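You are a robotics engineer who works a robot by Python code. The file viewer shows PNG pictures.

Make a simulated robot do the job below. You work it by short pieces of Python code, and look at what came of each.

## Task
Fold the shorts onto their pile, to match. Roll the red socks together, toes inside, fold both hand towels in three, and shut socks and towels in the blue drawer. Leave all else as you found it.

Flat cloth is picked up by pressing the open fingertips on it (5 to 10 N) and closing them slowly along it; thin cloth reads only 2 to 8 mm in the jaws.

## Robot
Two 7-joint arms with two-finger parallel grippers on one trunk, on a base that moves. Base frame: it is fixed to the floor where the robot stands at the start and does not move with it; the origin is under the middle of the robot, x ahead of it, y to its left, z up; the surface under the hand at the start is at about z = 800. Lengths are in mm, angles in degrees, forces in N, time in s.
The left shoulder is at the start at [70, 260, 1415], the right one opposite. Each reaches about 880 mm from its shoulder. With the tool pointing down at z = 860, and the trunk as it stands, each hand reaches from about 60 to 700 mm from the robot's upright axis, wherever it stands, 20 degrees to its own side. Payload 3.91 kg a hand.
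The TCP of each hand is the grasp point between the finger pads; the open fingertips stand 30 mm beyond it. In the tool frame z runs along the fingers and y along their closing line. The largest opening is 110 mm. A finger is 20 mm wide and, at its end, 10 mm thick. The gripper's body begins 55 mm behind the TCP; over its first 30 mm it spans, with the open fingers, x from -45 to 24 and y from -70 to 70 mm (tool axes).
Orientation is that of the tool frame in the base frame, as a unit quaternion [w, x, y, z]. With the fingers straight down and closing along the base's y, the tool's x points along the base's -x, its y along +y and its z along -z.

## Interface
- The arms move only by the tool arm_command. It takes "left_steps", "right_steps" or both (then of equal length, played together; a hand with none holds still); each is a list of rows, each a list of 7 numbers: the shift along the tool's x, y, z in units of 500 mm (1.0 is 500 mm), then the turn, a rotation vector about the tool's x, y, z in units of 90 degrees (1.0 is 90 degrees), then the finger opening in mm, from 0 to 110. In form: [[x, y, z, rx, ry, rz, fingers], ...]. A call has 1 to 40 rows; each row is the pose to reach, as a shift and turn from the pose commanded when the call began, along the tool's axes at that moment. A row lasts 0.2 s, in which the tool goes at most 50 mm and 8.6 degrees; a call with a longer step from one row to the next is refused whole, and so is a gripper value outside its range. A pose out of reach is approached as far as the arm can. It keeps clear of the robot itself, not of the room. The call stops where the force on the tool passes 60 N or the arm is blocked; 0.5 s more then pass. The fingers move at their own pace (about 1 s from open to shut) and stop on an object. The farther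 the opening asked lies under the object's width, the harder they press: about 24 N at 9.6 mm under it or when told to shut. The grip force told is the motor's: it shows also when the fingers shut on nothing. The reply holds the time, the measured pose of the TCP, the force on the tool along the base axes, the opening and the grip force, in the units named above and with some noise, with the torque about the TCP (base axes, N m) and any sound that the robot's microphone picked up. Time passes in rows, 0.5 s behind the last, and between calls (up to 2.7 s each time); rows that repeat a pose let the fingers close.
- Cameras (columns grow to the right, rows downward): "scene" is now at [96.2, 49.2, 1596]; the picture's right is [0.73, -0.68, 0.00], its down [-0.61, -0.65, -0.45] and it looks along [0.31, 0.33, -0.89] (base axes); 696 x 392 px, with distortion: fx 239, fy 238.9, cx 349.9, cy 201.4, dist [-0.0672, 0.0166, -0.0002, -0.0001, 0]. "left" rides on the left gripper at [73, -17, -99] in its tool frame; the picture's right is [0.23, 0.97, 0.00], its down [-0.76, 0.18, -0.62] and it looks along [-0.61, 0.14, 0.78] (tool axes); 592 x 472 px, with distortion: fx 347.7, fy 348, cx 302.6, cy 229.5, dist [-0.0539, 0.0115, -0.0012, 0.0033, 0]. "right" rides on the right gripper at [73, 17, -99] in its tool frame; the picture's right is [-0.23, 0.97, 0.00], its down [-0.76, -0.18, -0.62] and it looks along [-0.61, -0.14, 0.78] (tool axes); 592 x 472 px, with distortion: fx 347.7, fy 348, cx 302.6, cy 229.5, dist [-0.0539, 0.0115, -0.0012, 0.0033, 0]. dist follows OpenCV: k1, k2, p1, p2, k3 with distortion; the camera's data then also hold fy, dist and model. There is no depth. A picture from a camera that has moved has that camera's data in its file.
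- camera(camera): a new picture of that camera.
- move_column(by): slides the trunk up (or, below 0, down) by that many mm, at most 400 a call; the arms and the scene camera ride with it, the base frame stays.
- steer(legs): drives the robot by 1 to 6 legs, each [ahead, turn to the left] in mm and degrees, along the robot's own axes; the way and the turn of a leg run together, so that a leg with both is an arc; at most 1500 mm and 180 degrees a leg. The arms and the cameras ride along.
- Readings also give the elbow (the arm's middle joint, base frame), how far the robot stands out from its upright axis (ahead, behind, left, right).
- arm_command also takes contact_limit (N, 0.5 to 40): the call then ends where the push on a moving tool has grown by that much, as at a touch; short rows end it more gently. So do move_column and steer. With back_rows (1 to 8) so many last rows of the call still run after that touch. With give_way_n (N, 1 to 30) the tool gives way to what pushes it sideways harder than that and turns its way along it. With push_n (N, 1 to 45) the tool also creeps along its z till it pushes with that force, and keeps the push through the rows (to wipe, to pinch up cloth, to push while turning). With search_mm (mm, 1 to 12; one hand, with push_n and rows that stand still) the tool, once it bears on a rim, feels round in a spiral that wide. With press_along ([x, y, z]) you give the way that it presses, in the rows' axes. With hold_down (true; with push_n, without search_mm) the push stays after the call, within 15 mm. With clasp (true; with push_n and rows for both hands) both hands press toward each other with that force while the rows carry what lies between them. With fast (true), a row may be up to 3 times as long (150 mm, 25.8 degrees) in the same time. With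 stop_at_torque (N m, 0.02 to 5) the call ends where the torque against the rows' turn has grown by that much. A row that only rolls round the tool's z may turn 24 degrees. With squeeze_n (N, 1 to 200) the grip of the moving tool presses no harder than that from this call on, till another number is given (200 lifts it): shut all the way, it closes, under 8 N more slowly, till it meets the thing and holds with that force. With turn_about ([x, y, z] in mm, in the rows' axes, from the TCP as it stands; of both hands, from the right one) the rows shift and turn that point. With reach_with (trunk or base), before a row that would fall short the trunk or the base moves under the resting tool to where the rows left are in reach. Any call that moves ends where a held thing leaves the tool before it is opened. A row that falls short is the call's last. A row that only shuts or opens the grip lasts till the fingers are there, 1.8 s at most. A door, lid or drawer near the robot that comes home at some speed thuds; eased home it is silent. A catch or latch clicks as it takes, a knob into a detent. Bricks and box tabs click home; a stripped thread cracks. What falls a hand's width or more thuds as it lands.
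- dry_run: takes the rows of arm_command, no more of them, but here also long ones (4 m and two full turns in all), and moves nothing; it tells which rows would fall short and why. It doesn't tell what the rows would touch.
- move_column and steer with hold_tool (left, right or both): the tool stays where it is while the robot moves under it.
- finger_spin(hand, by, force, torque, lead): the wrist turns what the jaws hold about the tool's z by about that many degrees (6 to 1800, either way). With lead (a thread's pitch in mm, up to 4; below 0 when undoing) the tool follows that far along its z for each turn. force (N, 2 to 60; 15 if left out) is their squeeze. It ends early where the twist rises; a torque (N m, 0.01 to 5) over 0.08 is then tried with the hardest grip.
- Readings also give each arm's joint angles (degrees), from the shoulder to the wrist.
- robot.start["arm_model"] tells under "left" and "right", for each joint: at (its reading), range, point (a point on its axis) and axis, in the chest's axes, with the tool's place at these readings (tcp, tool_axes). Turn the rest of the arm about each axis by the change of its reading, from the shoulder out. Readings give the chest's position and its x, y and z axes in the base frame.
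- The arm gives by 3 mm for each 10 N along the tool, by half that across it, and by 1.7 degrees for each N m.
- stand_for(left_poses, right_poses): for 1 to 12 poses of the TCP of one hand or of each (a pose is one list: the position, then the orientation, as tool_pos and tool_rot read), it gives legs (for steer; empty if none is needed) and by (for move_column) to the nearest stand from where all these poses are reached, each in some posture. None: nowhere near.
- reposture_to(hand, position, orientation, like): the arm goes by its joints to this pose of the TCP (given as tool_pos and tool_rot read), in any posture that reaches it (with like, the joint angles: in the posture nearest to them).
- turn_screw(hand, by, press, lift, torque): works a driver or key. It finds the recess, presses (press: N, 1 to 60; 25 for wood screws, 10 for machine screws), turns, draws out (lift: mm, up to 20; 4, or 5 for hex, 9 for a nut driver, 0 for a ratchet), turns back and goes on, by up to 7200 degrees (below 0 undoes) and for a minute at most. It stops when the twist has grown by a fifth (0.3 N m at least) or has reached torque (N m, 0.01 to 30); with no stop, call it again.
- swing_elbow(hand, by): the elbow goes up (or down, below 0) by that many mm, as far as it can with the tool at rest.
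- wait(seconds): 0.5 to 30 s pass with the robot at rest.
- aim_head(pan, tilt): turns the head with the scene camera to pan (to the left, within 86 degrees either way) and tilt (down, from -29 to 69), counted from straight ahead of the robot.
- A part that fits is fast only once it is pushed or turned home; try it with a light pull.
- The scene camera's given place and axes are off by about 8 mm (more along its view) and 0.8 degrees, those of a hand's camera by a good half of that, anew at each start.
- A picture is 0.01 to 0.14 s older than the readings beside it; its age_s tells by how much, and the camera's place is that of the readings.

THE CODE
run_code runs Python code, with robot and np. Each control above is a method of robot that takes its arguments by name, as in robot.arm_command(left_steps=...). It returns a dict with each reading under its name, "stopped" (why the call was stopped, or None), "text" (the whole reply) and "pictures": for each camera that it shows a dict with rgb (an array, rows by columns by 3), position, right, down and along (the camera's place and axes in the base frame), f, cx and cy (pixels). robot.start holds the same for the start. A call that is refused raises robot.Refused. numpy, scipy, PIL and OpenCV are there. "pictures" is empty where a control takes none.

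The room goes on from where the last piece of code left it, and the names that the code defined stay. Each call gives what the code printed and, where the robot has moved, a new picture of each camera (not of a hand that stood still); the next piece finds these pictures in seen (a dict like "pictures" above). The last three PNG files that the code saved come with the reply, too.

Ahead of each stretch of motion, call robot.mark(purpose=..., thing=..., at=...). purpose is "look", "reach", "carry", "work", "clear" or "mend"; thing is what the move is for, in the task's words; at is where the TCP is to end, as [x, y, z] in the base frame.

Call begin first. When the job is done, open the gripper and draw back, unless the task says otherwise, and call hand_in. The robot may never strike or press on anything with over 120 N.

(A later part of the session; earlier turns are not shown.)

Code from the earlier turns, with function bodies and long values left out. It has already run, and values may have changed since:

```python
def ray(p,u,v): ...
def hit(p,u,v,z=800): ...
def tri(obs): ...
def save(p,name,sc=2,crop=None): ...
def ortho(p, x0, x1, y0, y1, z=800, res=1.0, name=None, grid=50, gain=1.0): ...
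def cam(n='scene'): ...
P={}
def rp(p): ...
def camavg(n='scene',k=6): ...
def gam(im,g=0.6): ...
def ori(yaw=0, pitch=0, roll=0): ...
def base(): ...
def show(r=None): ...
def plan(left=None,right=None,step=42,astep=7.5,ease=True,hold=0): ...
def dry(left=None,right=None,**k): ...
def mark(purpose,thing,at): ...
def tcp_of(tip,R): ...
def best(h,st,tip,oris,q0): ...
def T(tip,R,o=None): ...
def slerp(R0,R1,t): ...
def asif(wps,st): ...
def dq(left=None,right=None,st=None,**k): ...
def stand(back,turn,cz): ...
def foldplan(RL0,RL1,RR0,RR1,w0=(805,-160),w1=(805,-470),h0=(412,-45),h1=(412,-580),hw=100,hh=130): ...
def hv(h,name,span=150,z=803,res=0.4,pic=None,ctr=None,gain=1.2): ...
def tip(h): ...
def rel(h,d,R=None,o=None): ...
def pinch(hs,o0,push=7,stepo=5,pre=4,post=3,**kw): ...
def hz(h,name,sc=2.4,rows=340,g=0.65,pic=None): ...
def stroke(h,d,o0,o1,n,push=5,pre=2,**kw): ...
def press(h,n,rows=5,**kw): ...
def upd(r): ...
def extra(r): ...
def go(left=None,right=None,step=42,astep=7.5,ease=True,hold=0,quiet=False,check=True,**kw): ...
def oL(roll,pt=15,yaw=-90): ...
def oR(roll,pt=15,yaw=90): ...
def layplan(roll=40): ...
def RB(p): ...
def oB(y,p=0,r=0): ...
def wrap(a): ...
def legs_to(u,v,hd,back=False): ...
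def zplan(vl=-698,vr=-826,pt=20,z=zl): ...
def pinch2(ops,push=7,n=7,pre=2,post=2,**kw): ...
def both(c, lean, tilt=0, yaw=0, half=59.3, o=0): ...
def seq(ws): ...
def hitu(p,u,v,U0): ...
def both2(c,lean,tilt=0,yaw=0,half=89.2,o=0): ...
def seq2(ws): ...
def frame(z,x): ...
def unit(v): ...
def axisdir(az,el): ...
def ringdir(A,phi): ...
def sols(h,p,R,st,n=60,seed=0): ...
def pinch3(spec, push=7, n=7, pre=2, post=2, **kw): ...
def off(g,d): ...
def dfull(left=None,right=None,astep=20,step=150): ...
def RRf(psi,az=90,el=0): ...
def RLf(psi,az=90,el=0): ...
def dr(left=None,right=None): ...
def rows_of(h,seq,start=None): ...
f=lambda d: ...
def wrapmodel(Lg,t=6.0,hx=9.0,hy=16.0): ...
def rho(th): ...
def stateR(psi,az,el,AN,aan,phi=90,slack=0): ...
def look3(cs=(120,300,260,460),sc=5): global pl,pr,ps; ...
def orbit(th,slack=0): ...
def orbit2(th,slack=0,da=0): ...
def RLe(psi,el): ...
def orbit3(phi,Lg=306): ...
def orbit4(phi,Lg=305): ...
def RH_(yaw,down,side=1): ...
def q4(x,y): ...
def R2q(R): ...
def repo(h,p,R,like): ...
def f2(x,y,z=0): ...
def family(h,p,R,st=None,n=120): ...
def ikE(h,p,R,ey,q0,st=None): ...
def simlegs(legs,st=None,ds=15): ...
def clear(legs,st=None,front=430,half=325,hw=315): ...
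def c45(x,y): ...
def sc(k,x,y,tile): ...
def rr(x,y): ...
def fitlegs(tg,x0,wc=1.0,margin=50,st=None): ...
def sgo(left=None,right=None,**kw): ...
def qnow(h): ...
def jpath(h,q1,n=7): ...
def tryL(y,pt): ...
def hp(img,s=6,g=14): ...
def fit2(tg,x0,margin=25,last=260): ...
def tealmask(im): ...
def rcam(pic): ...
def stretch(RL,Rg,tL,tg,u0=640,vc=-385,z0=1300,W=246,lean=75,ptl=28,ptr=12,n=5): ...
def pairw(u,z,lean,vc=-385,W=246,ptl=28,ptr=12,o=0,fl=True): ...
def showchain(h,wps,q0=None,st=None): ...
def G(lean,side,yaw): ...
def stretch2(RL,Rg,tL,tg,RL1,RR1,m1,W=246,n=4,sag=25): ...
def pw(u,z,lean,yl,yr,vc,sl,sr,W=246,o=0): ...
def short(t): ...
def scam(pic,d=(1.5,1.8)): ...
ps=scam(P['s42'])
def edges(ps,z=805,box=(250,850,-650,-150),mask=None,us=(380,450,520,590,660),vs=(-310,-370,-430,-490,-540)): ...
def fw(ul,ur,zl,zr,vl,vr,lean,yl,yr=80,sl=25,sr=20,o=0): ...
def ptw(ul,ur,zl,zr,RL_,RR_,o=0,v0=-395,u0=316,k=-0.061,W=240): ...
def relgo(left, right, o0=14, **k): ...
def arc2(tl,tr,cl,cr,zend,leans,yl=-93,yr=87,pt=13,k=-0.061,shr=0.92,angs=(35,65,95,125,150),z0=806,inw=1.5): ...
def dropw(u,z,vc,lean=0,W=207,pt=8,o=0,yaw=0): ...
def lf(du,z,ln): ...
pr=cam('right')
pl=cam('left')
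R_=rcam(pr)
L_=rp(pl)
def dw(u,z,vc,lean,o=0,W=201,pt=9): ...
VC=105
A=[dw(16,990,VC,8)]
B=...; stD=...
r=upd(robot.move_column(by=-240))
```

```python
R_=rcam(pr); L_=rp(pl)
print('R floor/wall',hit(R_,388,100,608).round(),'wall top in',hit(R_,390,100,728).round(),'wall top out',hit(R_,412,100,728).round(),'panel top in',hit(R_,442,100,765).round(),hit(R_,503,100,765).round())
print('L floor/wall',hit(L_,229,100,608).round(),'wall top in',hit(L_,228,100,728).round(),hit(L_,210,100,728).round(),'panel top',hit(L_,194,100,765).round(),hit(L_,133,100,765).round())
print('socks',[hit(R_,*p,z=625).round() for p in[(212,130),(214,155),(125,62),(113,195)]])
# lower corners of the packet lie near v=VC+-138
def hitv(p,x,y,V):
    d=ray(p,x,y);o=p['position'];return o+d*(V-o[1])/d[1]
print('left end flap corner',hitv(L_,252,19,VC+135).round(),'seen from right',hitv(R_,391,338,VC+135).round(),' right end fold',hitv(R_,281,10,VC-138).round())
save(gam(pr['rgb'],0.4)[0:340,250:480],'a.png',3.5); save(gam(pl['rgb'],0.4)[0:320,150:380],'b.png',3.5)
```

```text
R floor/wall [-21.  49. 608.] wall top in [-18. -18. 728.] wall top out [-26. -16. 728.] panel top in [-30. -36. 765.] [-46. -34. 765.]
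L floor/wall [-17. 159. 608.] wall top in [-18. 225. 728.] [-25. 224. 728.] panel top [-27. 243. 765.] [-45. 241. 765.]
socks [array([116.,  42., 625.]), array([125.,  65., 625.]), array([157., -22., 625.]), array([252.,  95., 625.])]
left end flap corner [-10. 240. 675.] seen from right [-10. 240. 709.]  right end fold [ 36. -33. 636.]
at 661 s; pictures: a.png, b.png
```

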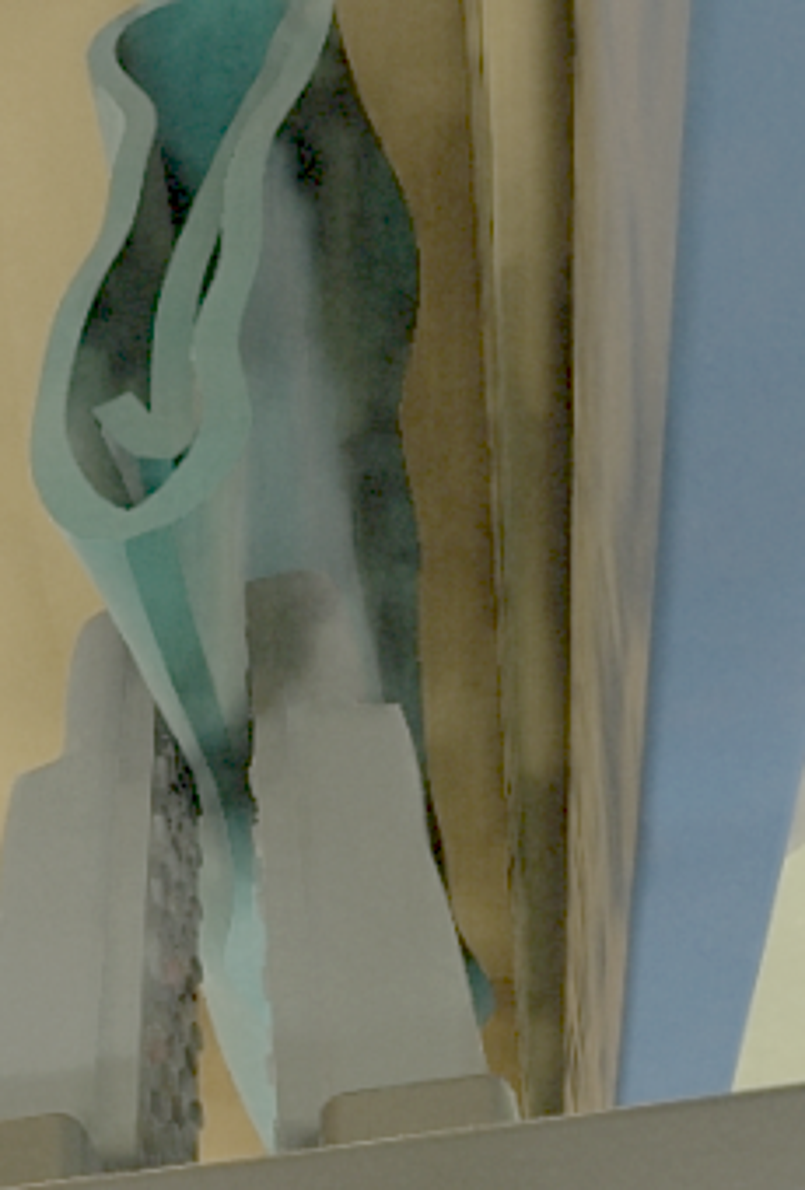

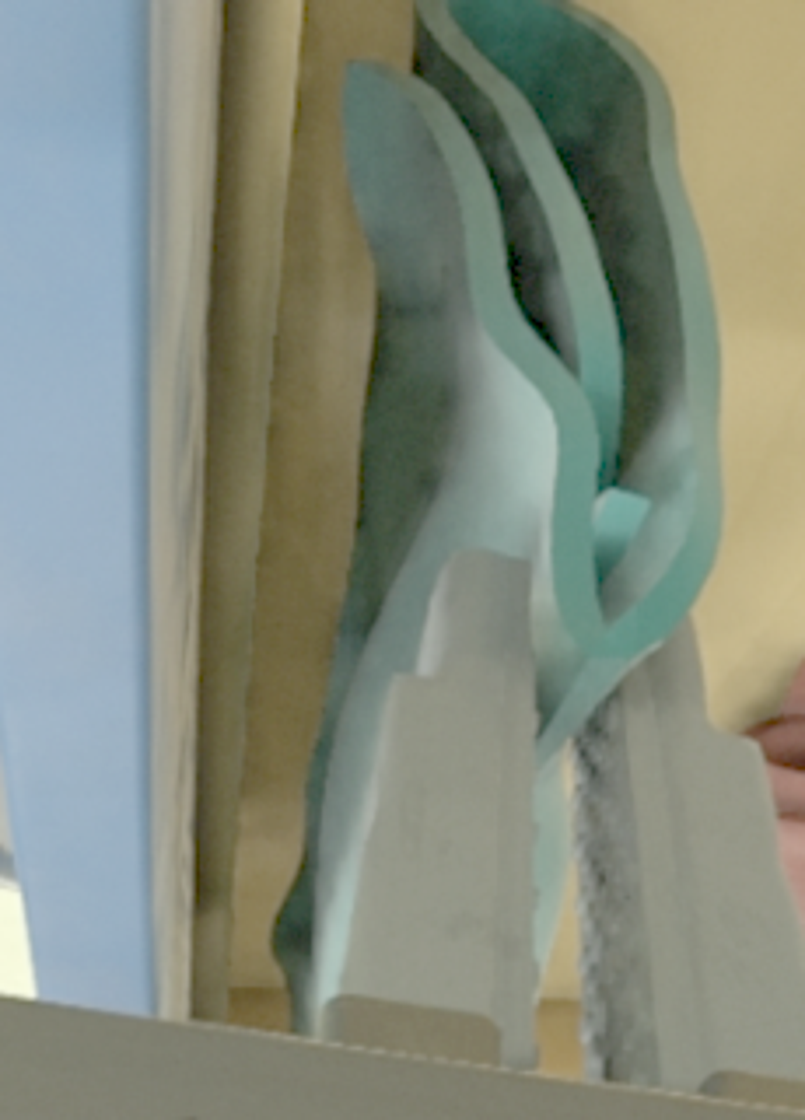

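```python
B=[dw(-2,726,VC,-2),dw(12,697,VC,-6),dw(46,667,VC,-8),dw(90,636,VC,-9)]
sgo([a for a,b in B],[b for a,b in B],step=16)
look3((170,360,230,450),5)
```

```text
left [ 94.6 210.1 664. ] ypr [-88.7   8.8  -9.1] open 7.6 grip 18.0 F [0.3 0.1 0.2] elb [ -64.  124. 1023.] q [  70.   -0. -136.   19.  -61.   42.    4.]
right [ 95.1  -1.1 663.8] ypr [88.5  9.   9.1] open 8.2 grip 24.5 F [-0.4  0.6  0.1] elb [ 153. -249. 1035.] q [  71.   -6. -113.   61.  -52.    0.  100.]
base (np.float64(-306.3), np.float64(-290.1), 30.4, 1169.9) t 663.9
left joints allow a turn about the tool's z of: [190.0, -170.0]
right joints allow a turn about the tool's z of: [130.0, -290.0]
at 665 s; pictures: scene, right, left, a.png, b.png, c.png
```

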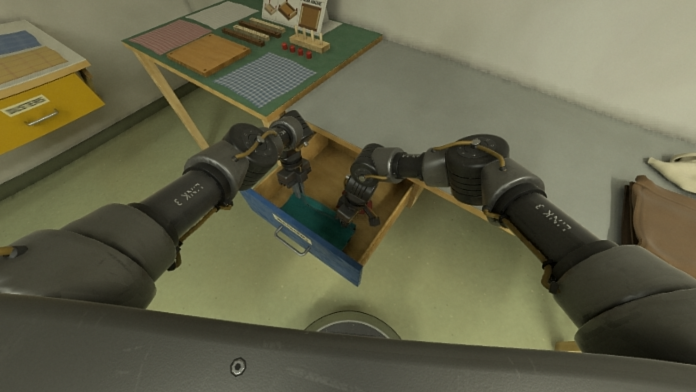

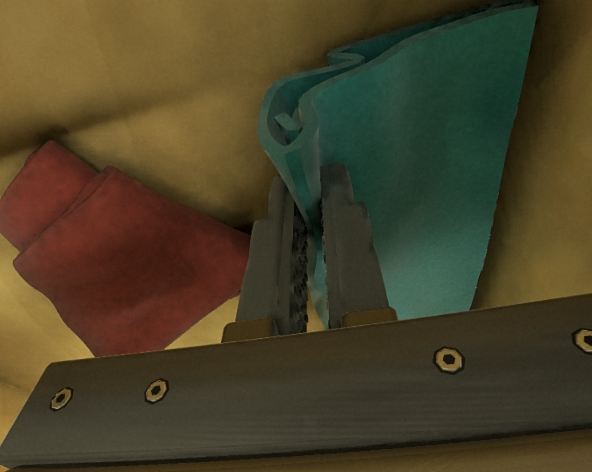

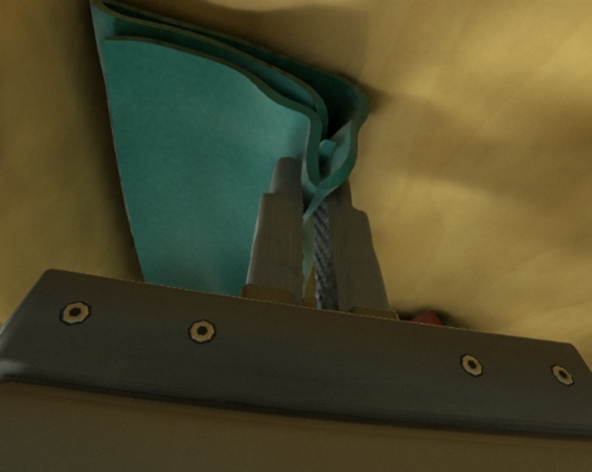

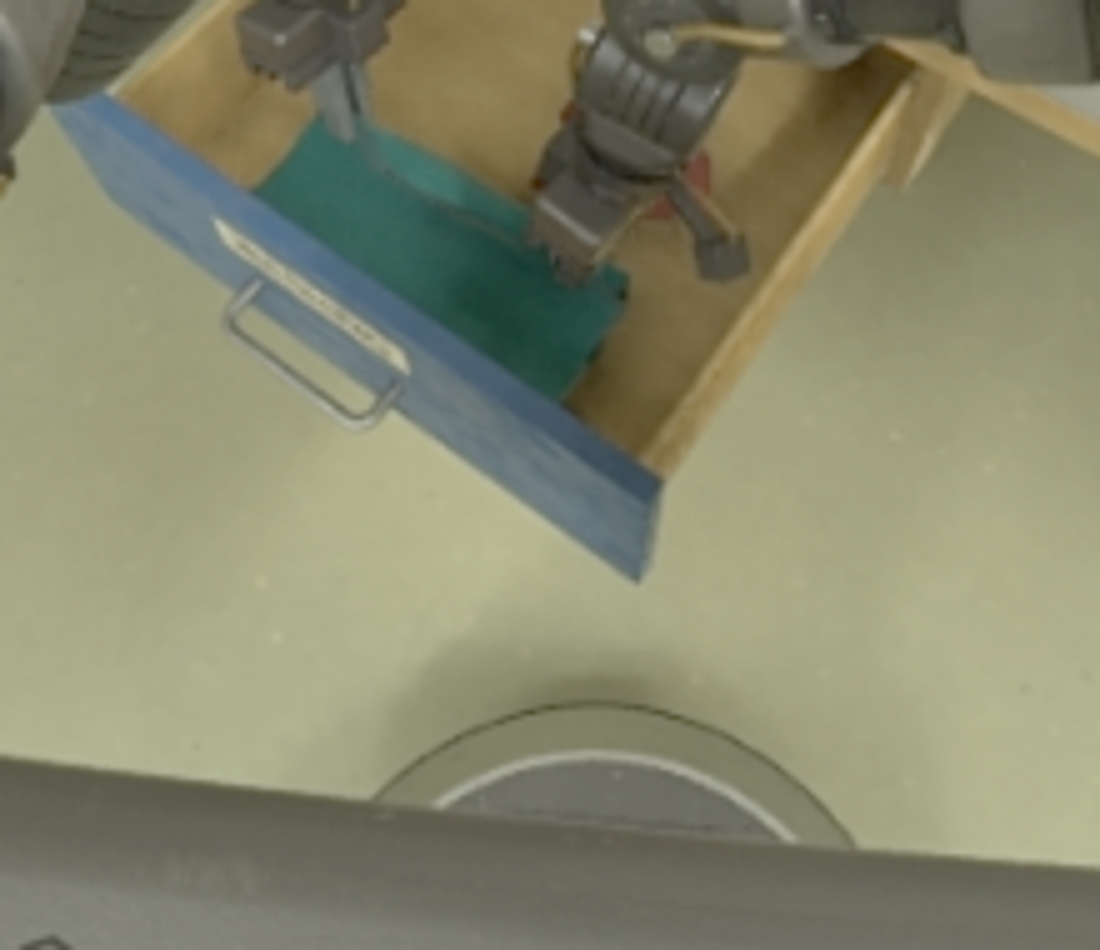

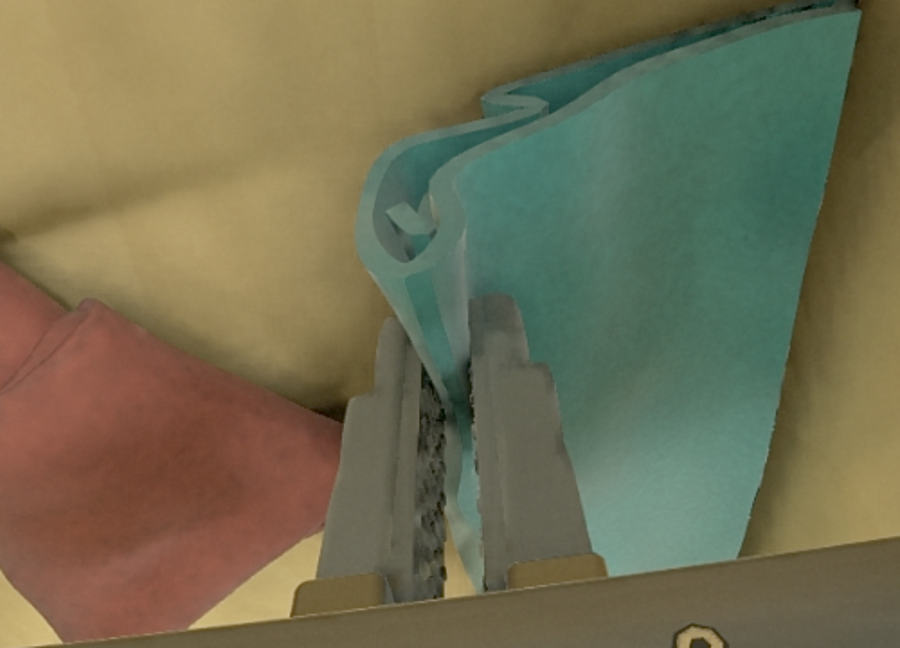

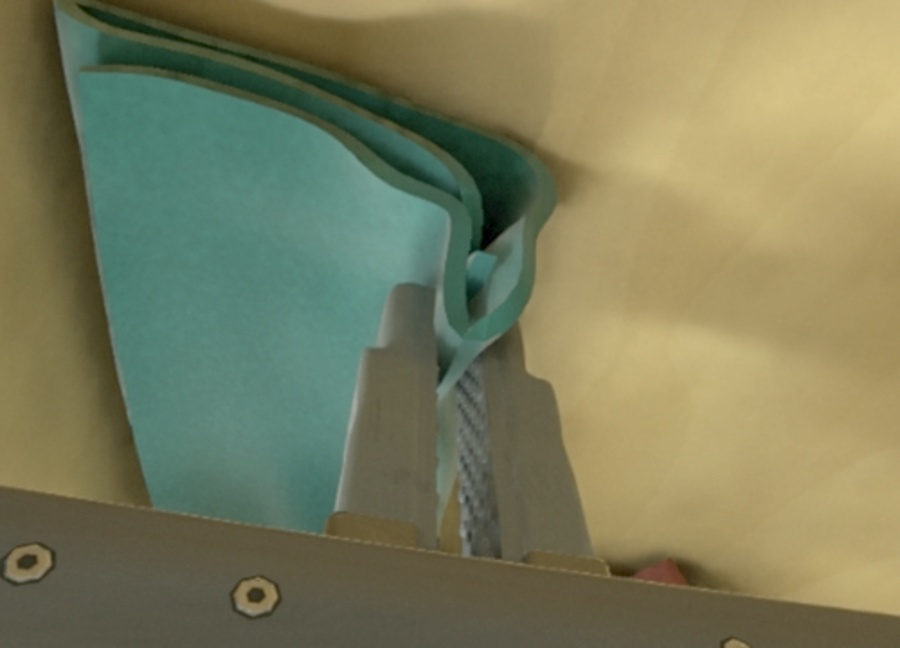

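```python
def d2(ul,ur,z,ln,o): return T([ul,VC+100,z],oL(ln,9,-90),o),T([ur,VC-101,z],oR(ln,9,90),o)
C_=[d2(104,108,636,-6,30),d2(118,122,646,-2,34),d2(112,116,700,2,40),d2(80,95,800,6,50)]
print(short(dq([a for a,b in C_],[b for a,b in C_],step=22)))
```

```text
OK /10
at 665 s; pictures: scene
```

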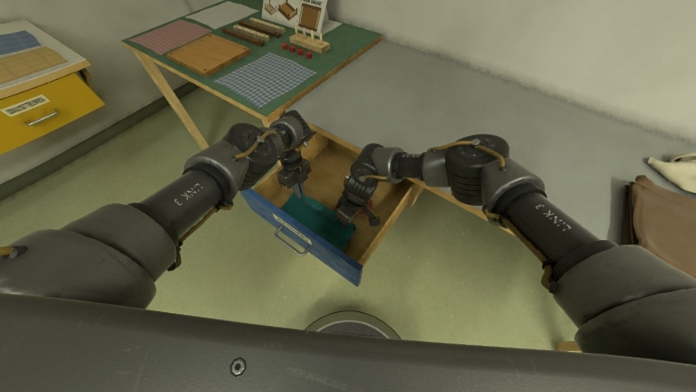

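```python
C_=[d2(104,107,637,-6,28),d2(118,120,650,-2,30),d2(110,114,705,2,40),d2(80,90,790,6,50)]
mark('clear','hand towels',C_[-1][0][0])
r=relgo([a for a,b in C_],[b for a,b in C_],step=22,o0=22)
look3((170,360,230,450),5)
```

```text
left [ 76.9 210.8 820. ] ypr [-90.7   9.1   6.1] open 48.7 grip 0.0 F [0.3 0.4 0.4] elb [-178.  289. 1127.] q [ 83.  33. -96.  80. -71.   3.  17.]
right [ 86.5   0.4 819.6] ypr [91.   8.7 -6. ] open 49.4 grip 0.2 F [0.1 0.9 0. ] elb [ 171. -234. 1148.] q [  88.   -6. -106.   88.  -70.  -11.  123.]
base (np.float64(-306.3), np.float64(-290.1), 30.4, 1170.3) t 667.5
left joints allow a turn about the tool's z of: [210.0, -160.0]
right joints allow a turn about the tool's z of: [50.0, -240.0]
at 668 s; pictures: scene, right, left, a.png, b.png, c.png
```

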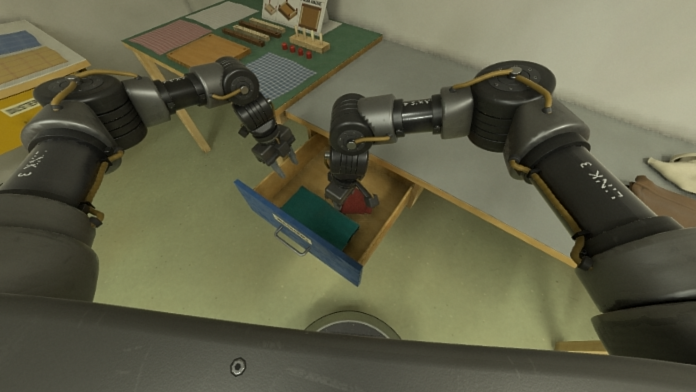

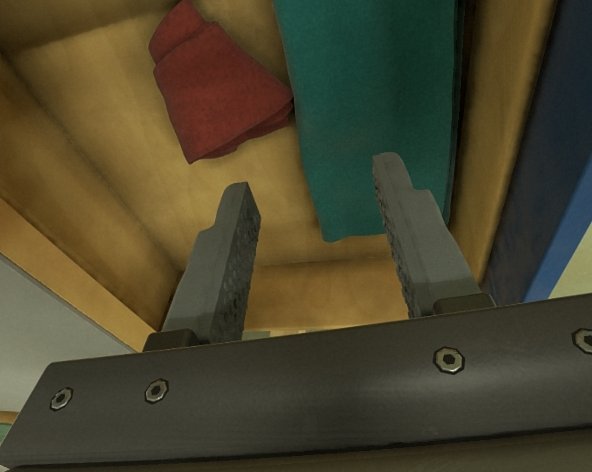

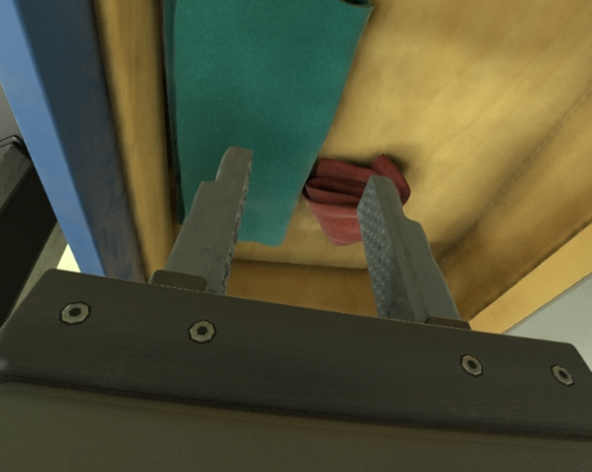

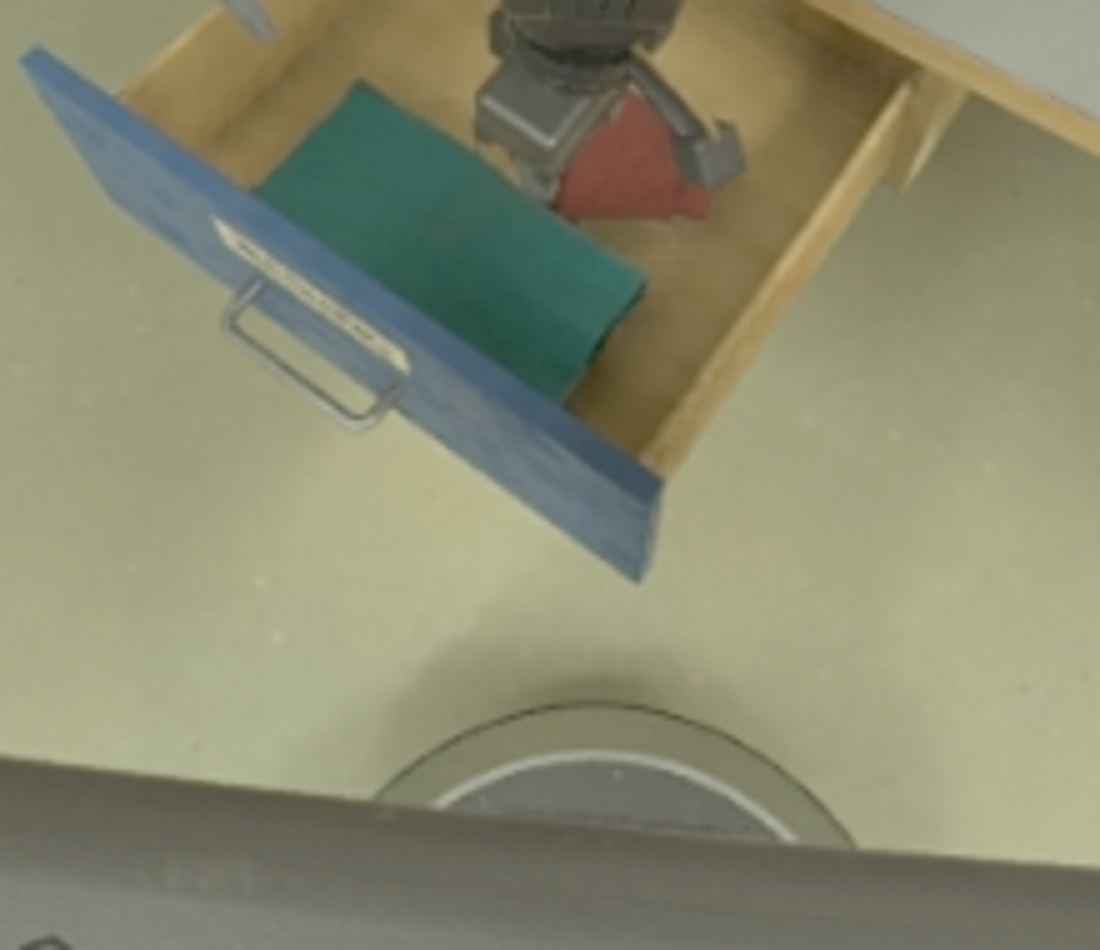

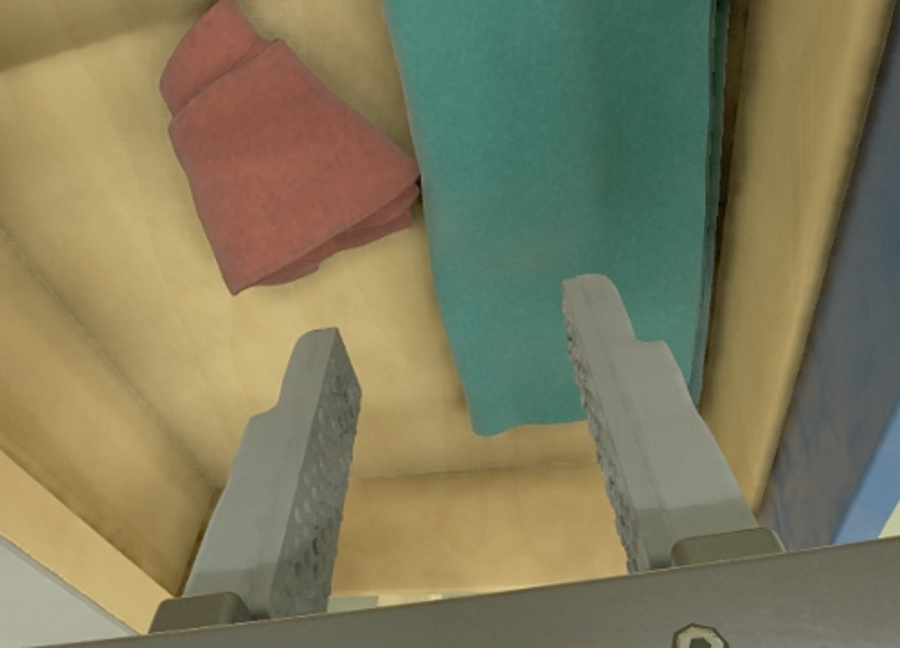

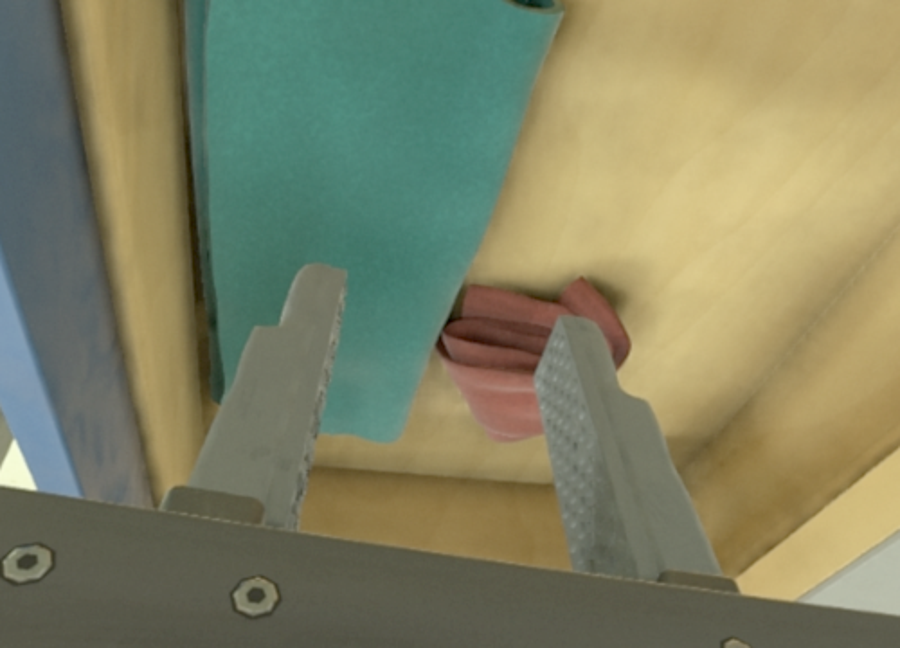

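```python
P['s46'],P['r46'],P['l46']=ps,pr,pl
for nm,q in(('R',rcam(pr)),('L',rp(pl))):
    im=ortho(q,-40,260,-80,300,z=624,res=1.0); m=tealmask(im)
    print(nm,[(v,260-np.nonzero(m[:,300-v])[0].max(),260-np.nonzero(m[:,300-v])[0].min()) for v in(-20,20,60,100,140,180,220) if m[:,300-v].any()])
def rcamR(pic):
    q=rp(pic); X=-0.76*q['down']-0.23*q['right']-0.61*q['along']; Y=0.97*q['right']-0.18*q['down']-0.14*q['along']; Zt=-0.62*q['down']+0.78*q['along']
    q['position']=q['position']+2*X-4*Y+7*Zt; return q
c30=rcamR(P['r30']); c28=rcamR(P['r28']); c29=rcamR(P['r29']); s=scam(P['s43'])
ortho(c30,620,920,-1010,-690,z=815,res=0.3,name='a.png',grid=20,gain=1.1)
save(gam(P['s43']['rgb'],0.9)[222:285,408:495],'b.png',12)
print('B',tri([(c30,381,165),(c28,437,81),(c29,402,137)]))
print('B2',tri([(c30,406,136),(c28,481,39),(c29,456,88)]))
```

```text
R [(-20, np.int64(83), np.int64(119)), (20, np.int64(-2), np.int64(119)), (60, np.int64(-8), np.int64(121)), (100, np.int64(-8), np.int64(129)), (140, np.int64(-9), np.int64(130)), (180, np.int64(-9), np.int64(129)), (220, np.int64(59), np.int64(128))]
L [(-20, np.int64(65), np.int64(120)), (20, np.int64(0), np.int64(121)), (60, np.int64(-2), np.int64(123)), (100, np.int64(-4), np.int64(128)), (140, np.int64(-9), np.int64(132)), (180, np.int64(-9), np.int64(132)), (220, np.int64(30), np.int64(132))]
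B (array([ 814.8, -757.7,  811.1]), [8.670054021819057, 4.221947685204131, 4.508644277241364])
B2 (array([ 777. , -739.3,  813.9]), [6.694345616999296, 3.1957177678208457, 3.63240306924432])
at 668 s; pictures: a.png, b.png
```

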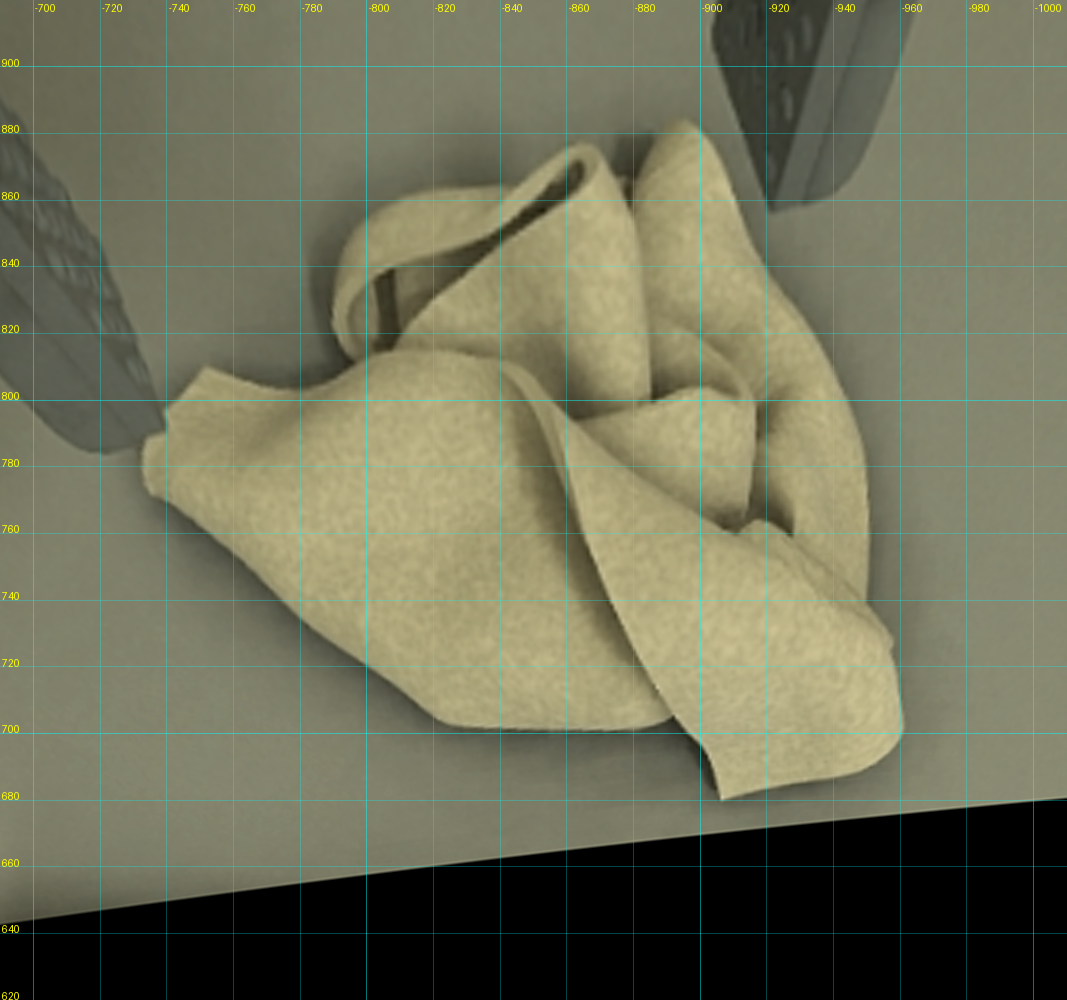

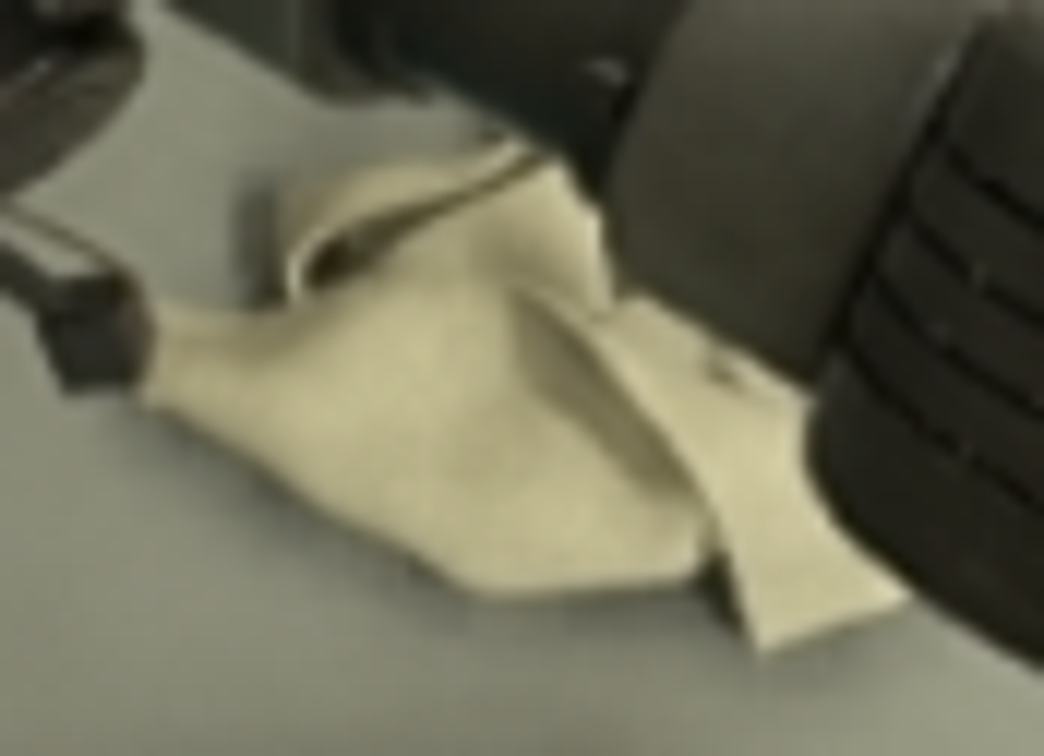

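```python
legsB=[[0,-71.4],[470.,41.]]; print(clear(legsB))
s45=rp(P['s45']); print('leg foot',hit(s45,527,346,0).round(), hit(rp(P['s13']),412,281,0).round())
mark('reach','hand towels',[690,-912,840])
r=upd(robot.move_column(by=240))
r=upd(robot.steer(legs=legsB)); show(r)
r=upd(robot.aim_head(pan=-8,tilt=48))
P['s47']=camavg('scene',3); save(gam(P['s47']['rgb'],0.7),'a.png',2.4)
```

```text
({'foot1': 1031, 'foot3': 1302, 'seat': 957, 'footB': 815, 'footB2': 645, 'box': 3281, 'batt': 2996, 'bench': 2644, 'blackleg': 385, 'blackleg2': 1426, 'drawerR': -22, 'drawerL': 379, 'handle': 152, 'greenleg': 574, 'wstool': 1260, 'greenleg2': 1518, 'wstool2': 987, 'post1': 1582, 'post2': 1675, 'post3': 2553}, array([ 125., -451.,    0.]))
leg foot [  392. -1093.     0.] [  374. -1088.     0.]
left [ 713.4 -213.7 1058.6] ypr [-120.9    9.2    5.9] open 48.7 grip 0.0 F [0.5 0.1 0.1] elb [ 531.  -19. 1367.] q [ 83.  32. -96.  80. -71.   3.  17.]
right [ 615.9 -400.4 1058.7] ypr [60.7  8.7 -6. ] open 49.4 grip 0.1 F [ 0.5  0.2 -0.2] elb [ 571. -646. 1387.] q [  88.   -6. -106.   88.  -70.  -11.  123.]
base (np.float64(127.5), np.float64(-458.2), -0.2, 1410.5) t 677.7
at 679 s; pictures: scene, right, left, a.png
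```

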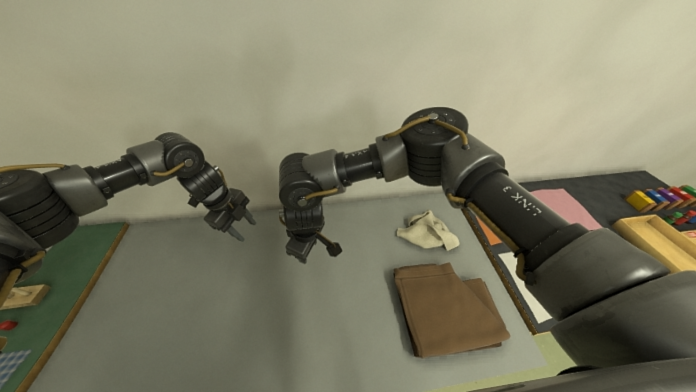

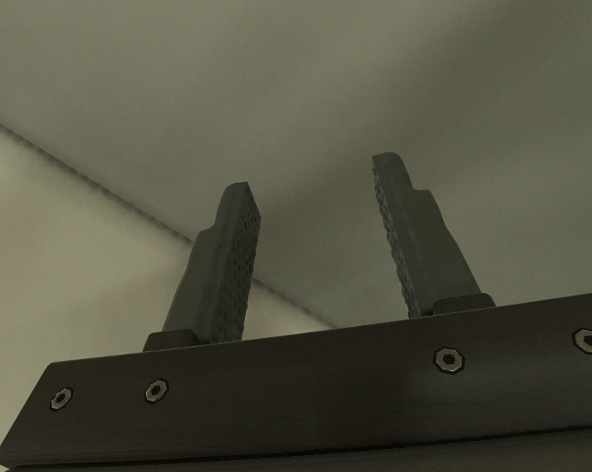

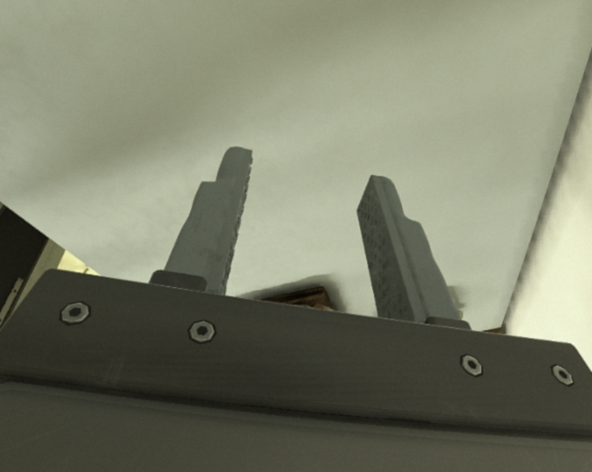

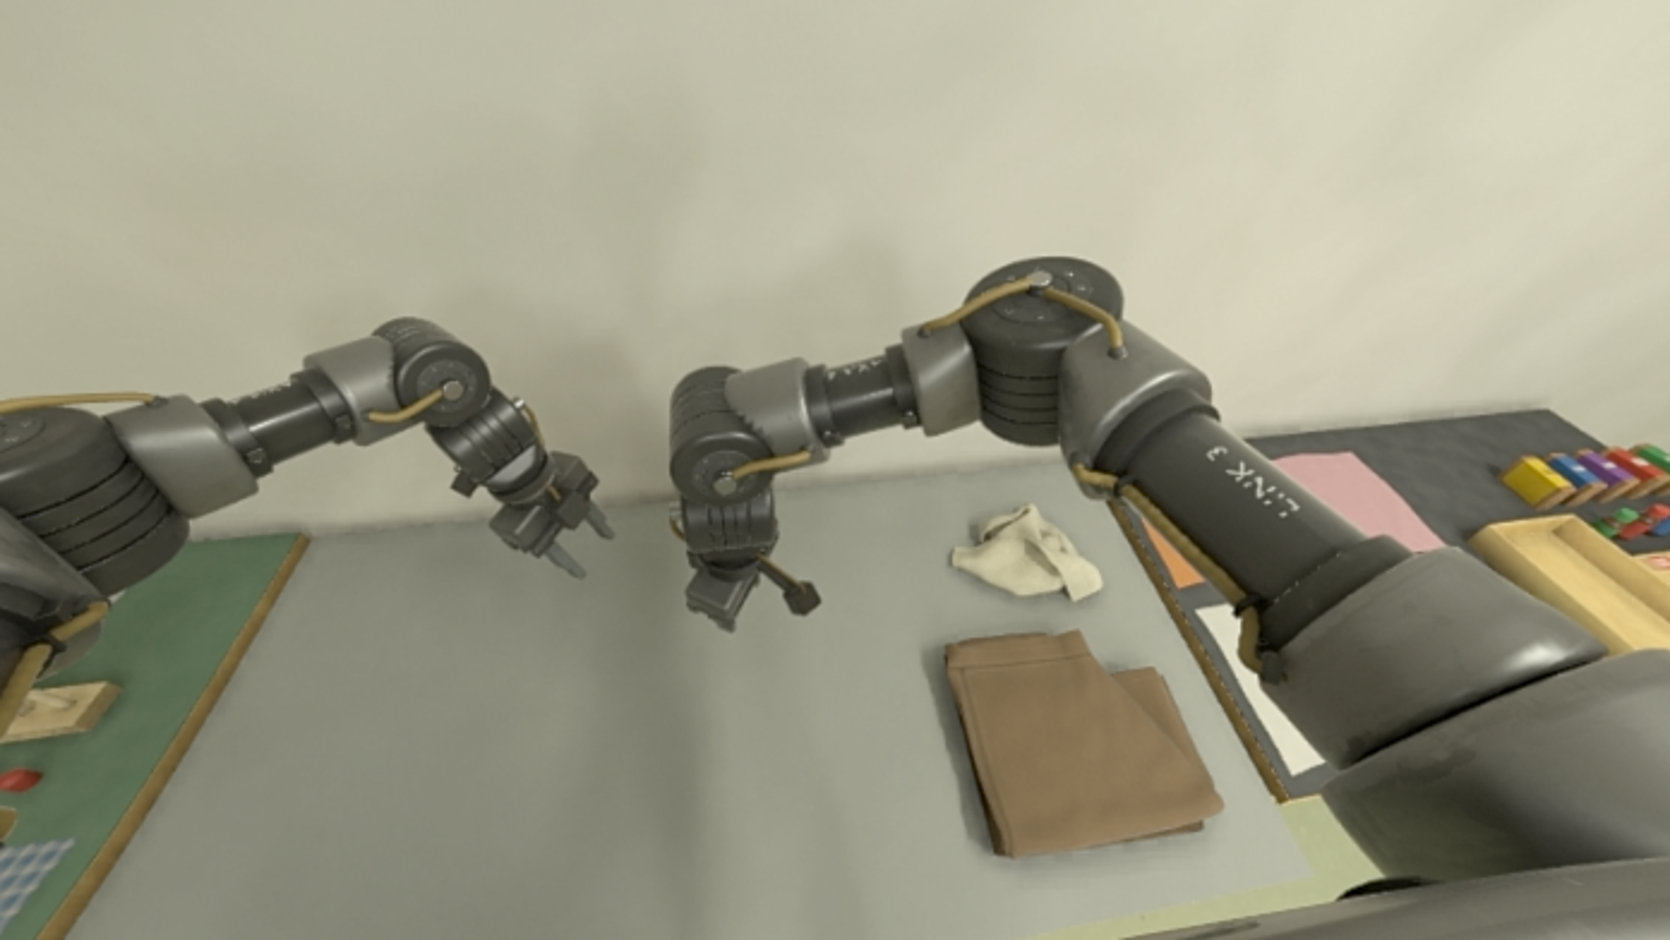

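```python
RA=ori(62,14,0)
ap=[T([665,-720,985],ori(62,12),52),T([688,-914,885],RA,52)]
gr=[T([692,-913,805],RA,52),T([708,-921,805],RA,0)]
lf_=[T([735,-890,930],ori(66,25),0),T([760,-850,1120],ori(72,50),0),T([740,-800,1370],ori(75,68),0),T([660,-480,1380],ori(80,70),0)]
print(short(dq(None,ap)),short(dq(None,ap+gr)),short(dq(None,ap+gr+lf_)))
mark('reach','hand towels',gr[0][0])
sgo(None,ap)
P['r48']=camavg('right',3); save(gam(P['r48']['rgb'],0.8)[0:360,40:560],'a.png',2.4)
hv('right','b.png',span=90,z=810,res=0.22,pic=P['r48'],ctr=[700,-900],gain=1.1)
```

```text
OK /15 OK /17 OK /39
left [ 712.4 -214.4 1059.5] ypr [-120.9    9.1    5.9] open 48.7 grip 0.0 F [0.2 0.3 0.3] elb [ 531.  -18. 1366.] q [ 83.  32. -96.  80. -72.   3.  17.]
right [ 684.4 -920.7  914. ] ypr [62.2 13.9  0.2] open 52.4 grip 0.1 F [0.1 0.8 0. ] elb [ 462. -973. 1318.] q [  74.   47. -117.   62.  -40.   16.   50.]
base (np.float64(127.5), np.float64(-458.2), -0.2, 1409.6) t 682.3
right joints allow a turn about the tool's z of: [160.0, -240.0]
at 682 s; pictures: scene, right, a.png, b.png
```

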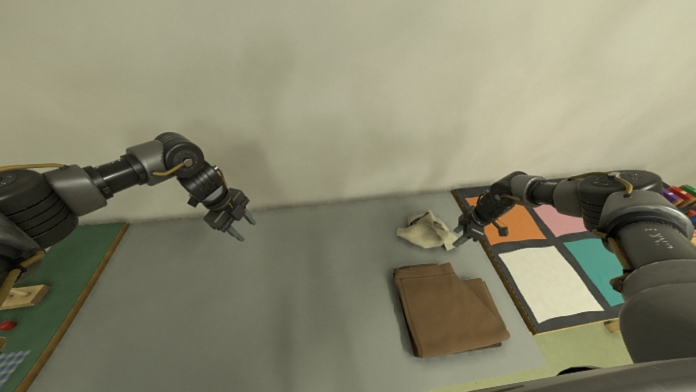

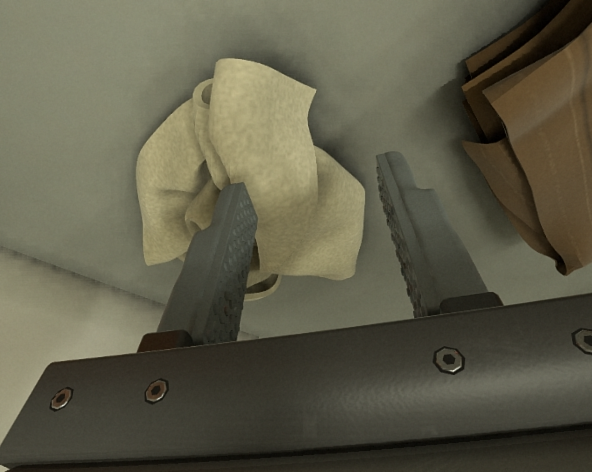

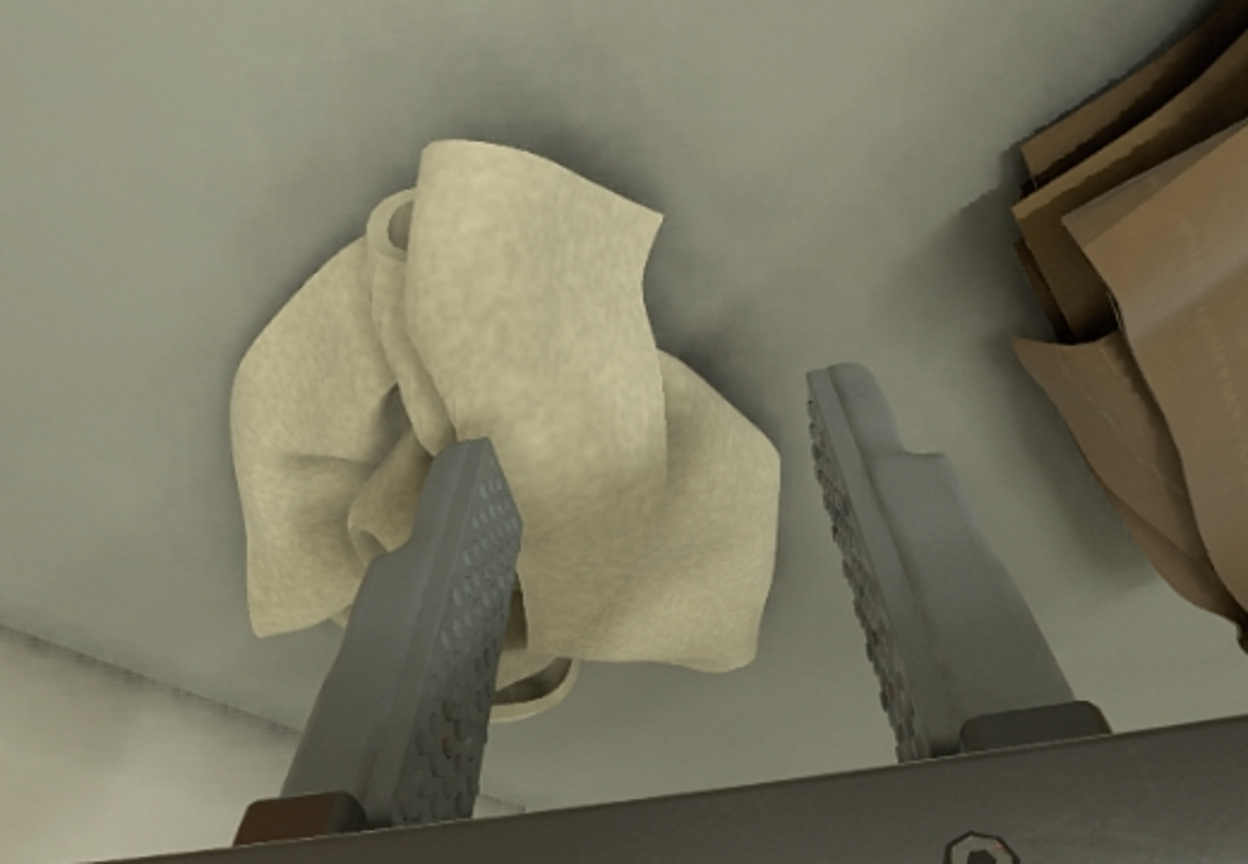

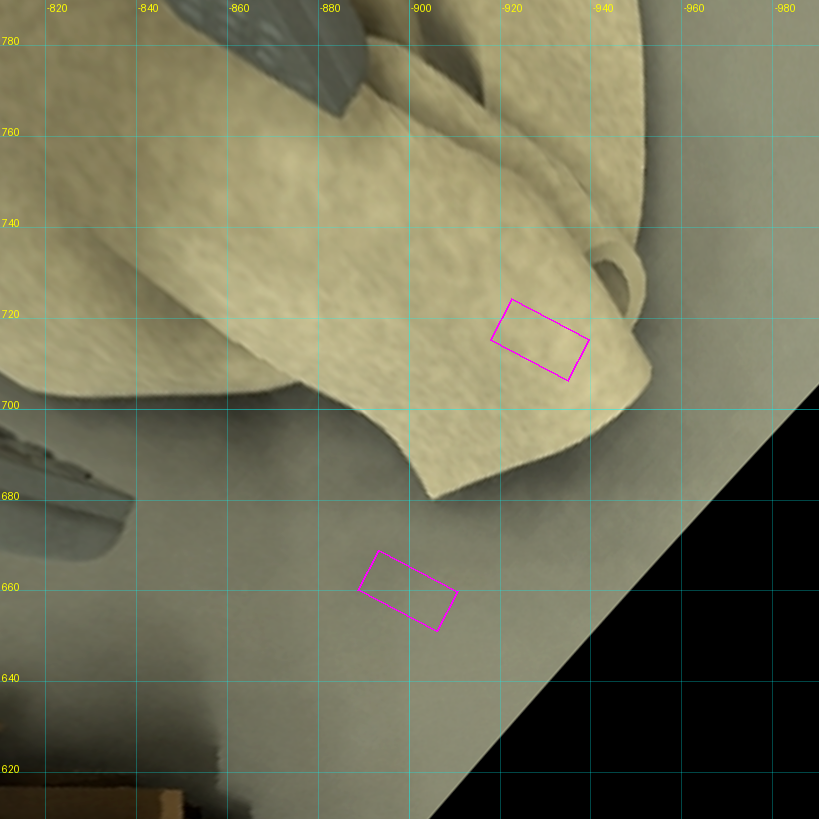

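```python
c48=rcam(P['r48']); print(tri([(c48,316,89),(c30,242,14)]))
RA=ori(62,12,-3); print(RA[:,1])
sgo(None,[T([682,-907,826],RA,50)],quiet=True)
r=go(None,[rel('right',[0,0,-24])],step=8,ease=False,contact_limit=3); print(tip('right'))
P['r49']=camavg('right',3); save(gam(P['r49']['rgb'],0.8)[0:360,40:560],'a.png',2.4)
```

```text
(array([ 683.3, -907. ,  802.5]), [0.2584956503299039, 0.25849565032981225])
[-0.9  0.5 -0.1]
STOPPED: stopped in row 3 (right hand): the force on the tool changed by as much as was asked; the commanded pose now lies on the row's line, as far along as the tool got
left [ 712.4 -214.6 1059.4] ypr [-120.9    9.1    5.9] open 48.7 grip 0.1 F [0.3 0.2 0.3] elb [ 531.  -19. 1366.] q [ 83.  32. -96.  80. -72.   3.  17.]
right [ 678.2 -911.9  847.6] ypr [62.1 12.3 -3.4] open 49.3 grip 0.0 F [-0.1  0.2  1.7] elb [ 463. -949. 1270.] q [  65.   42. -115.   55.  -33.   12.   50.]
base (np.float64(127.5), np.float64(-458.2), -0.2, 1409.5) t 684.7
right joints allow a turn about the tool's z of: [360.0, -240.0]
stopped in row 3 (right hand): the force on the tool changed by as much as was asked; the commanded pose now lies on the row's line, as far along as the tool got
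[ 682.8 -907.1  818.3]
at 685 s; pictures: scene, right, a.png
```

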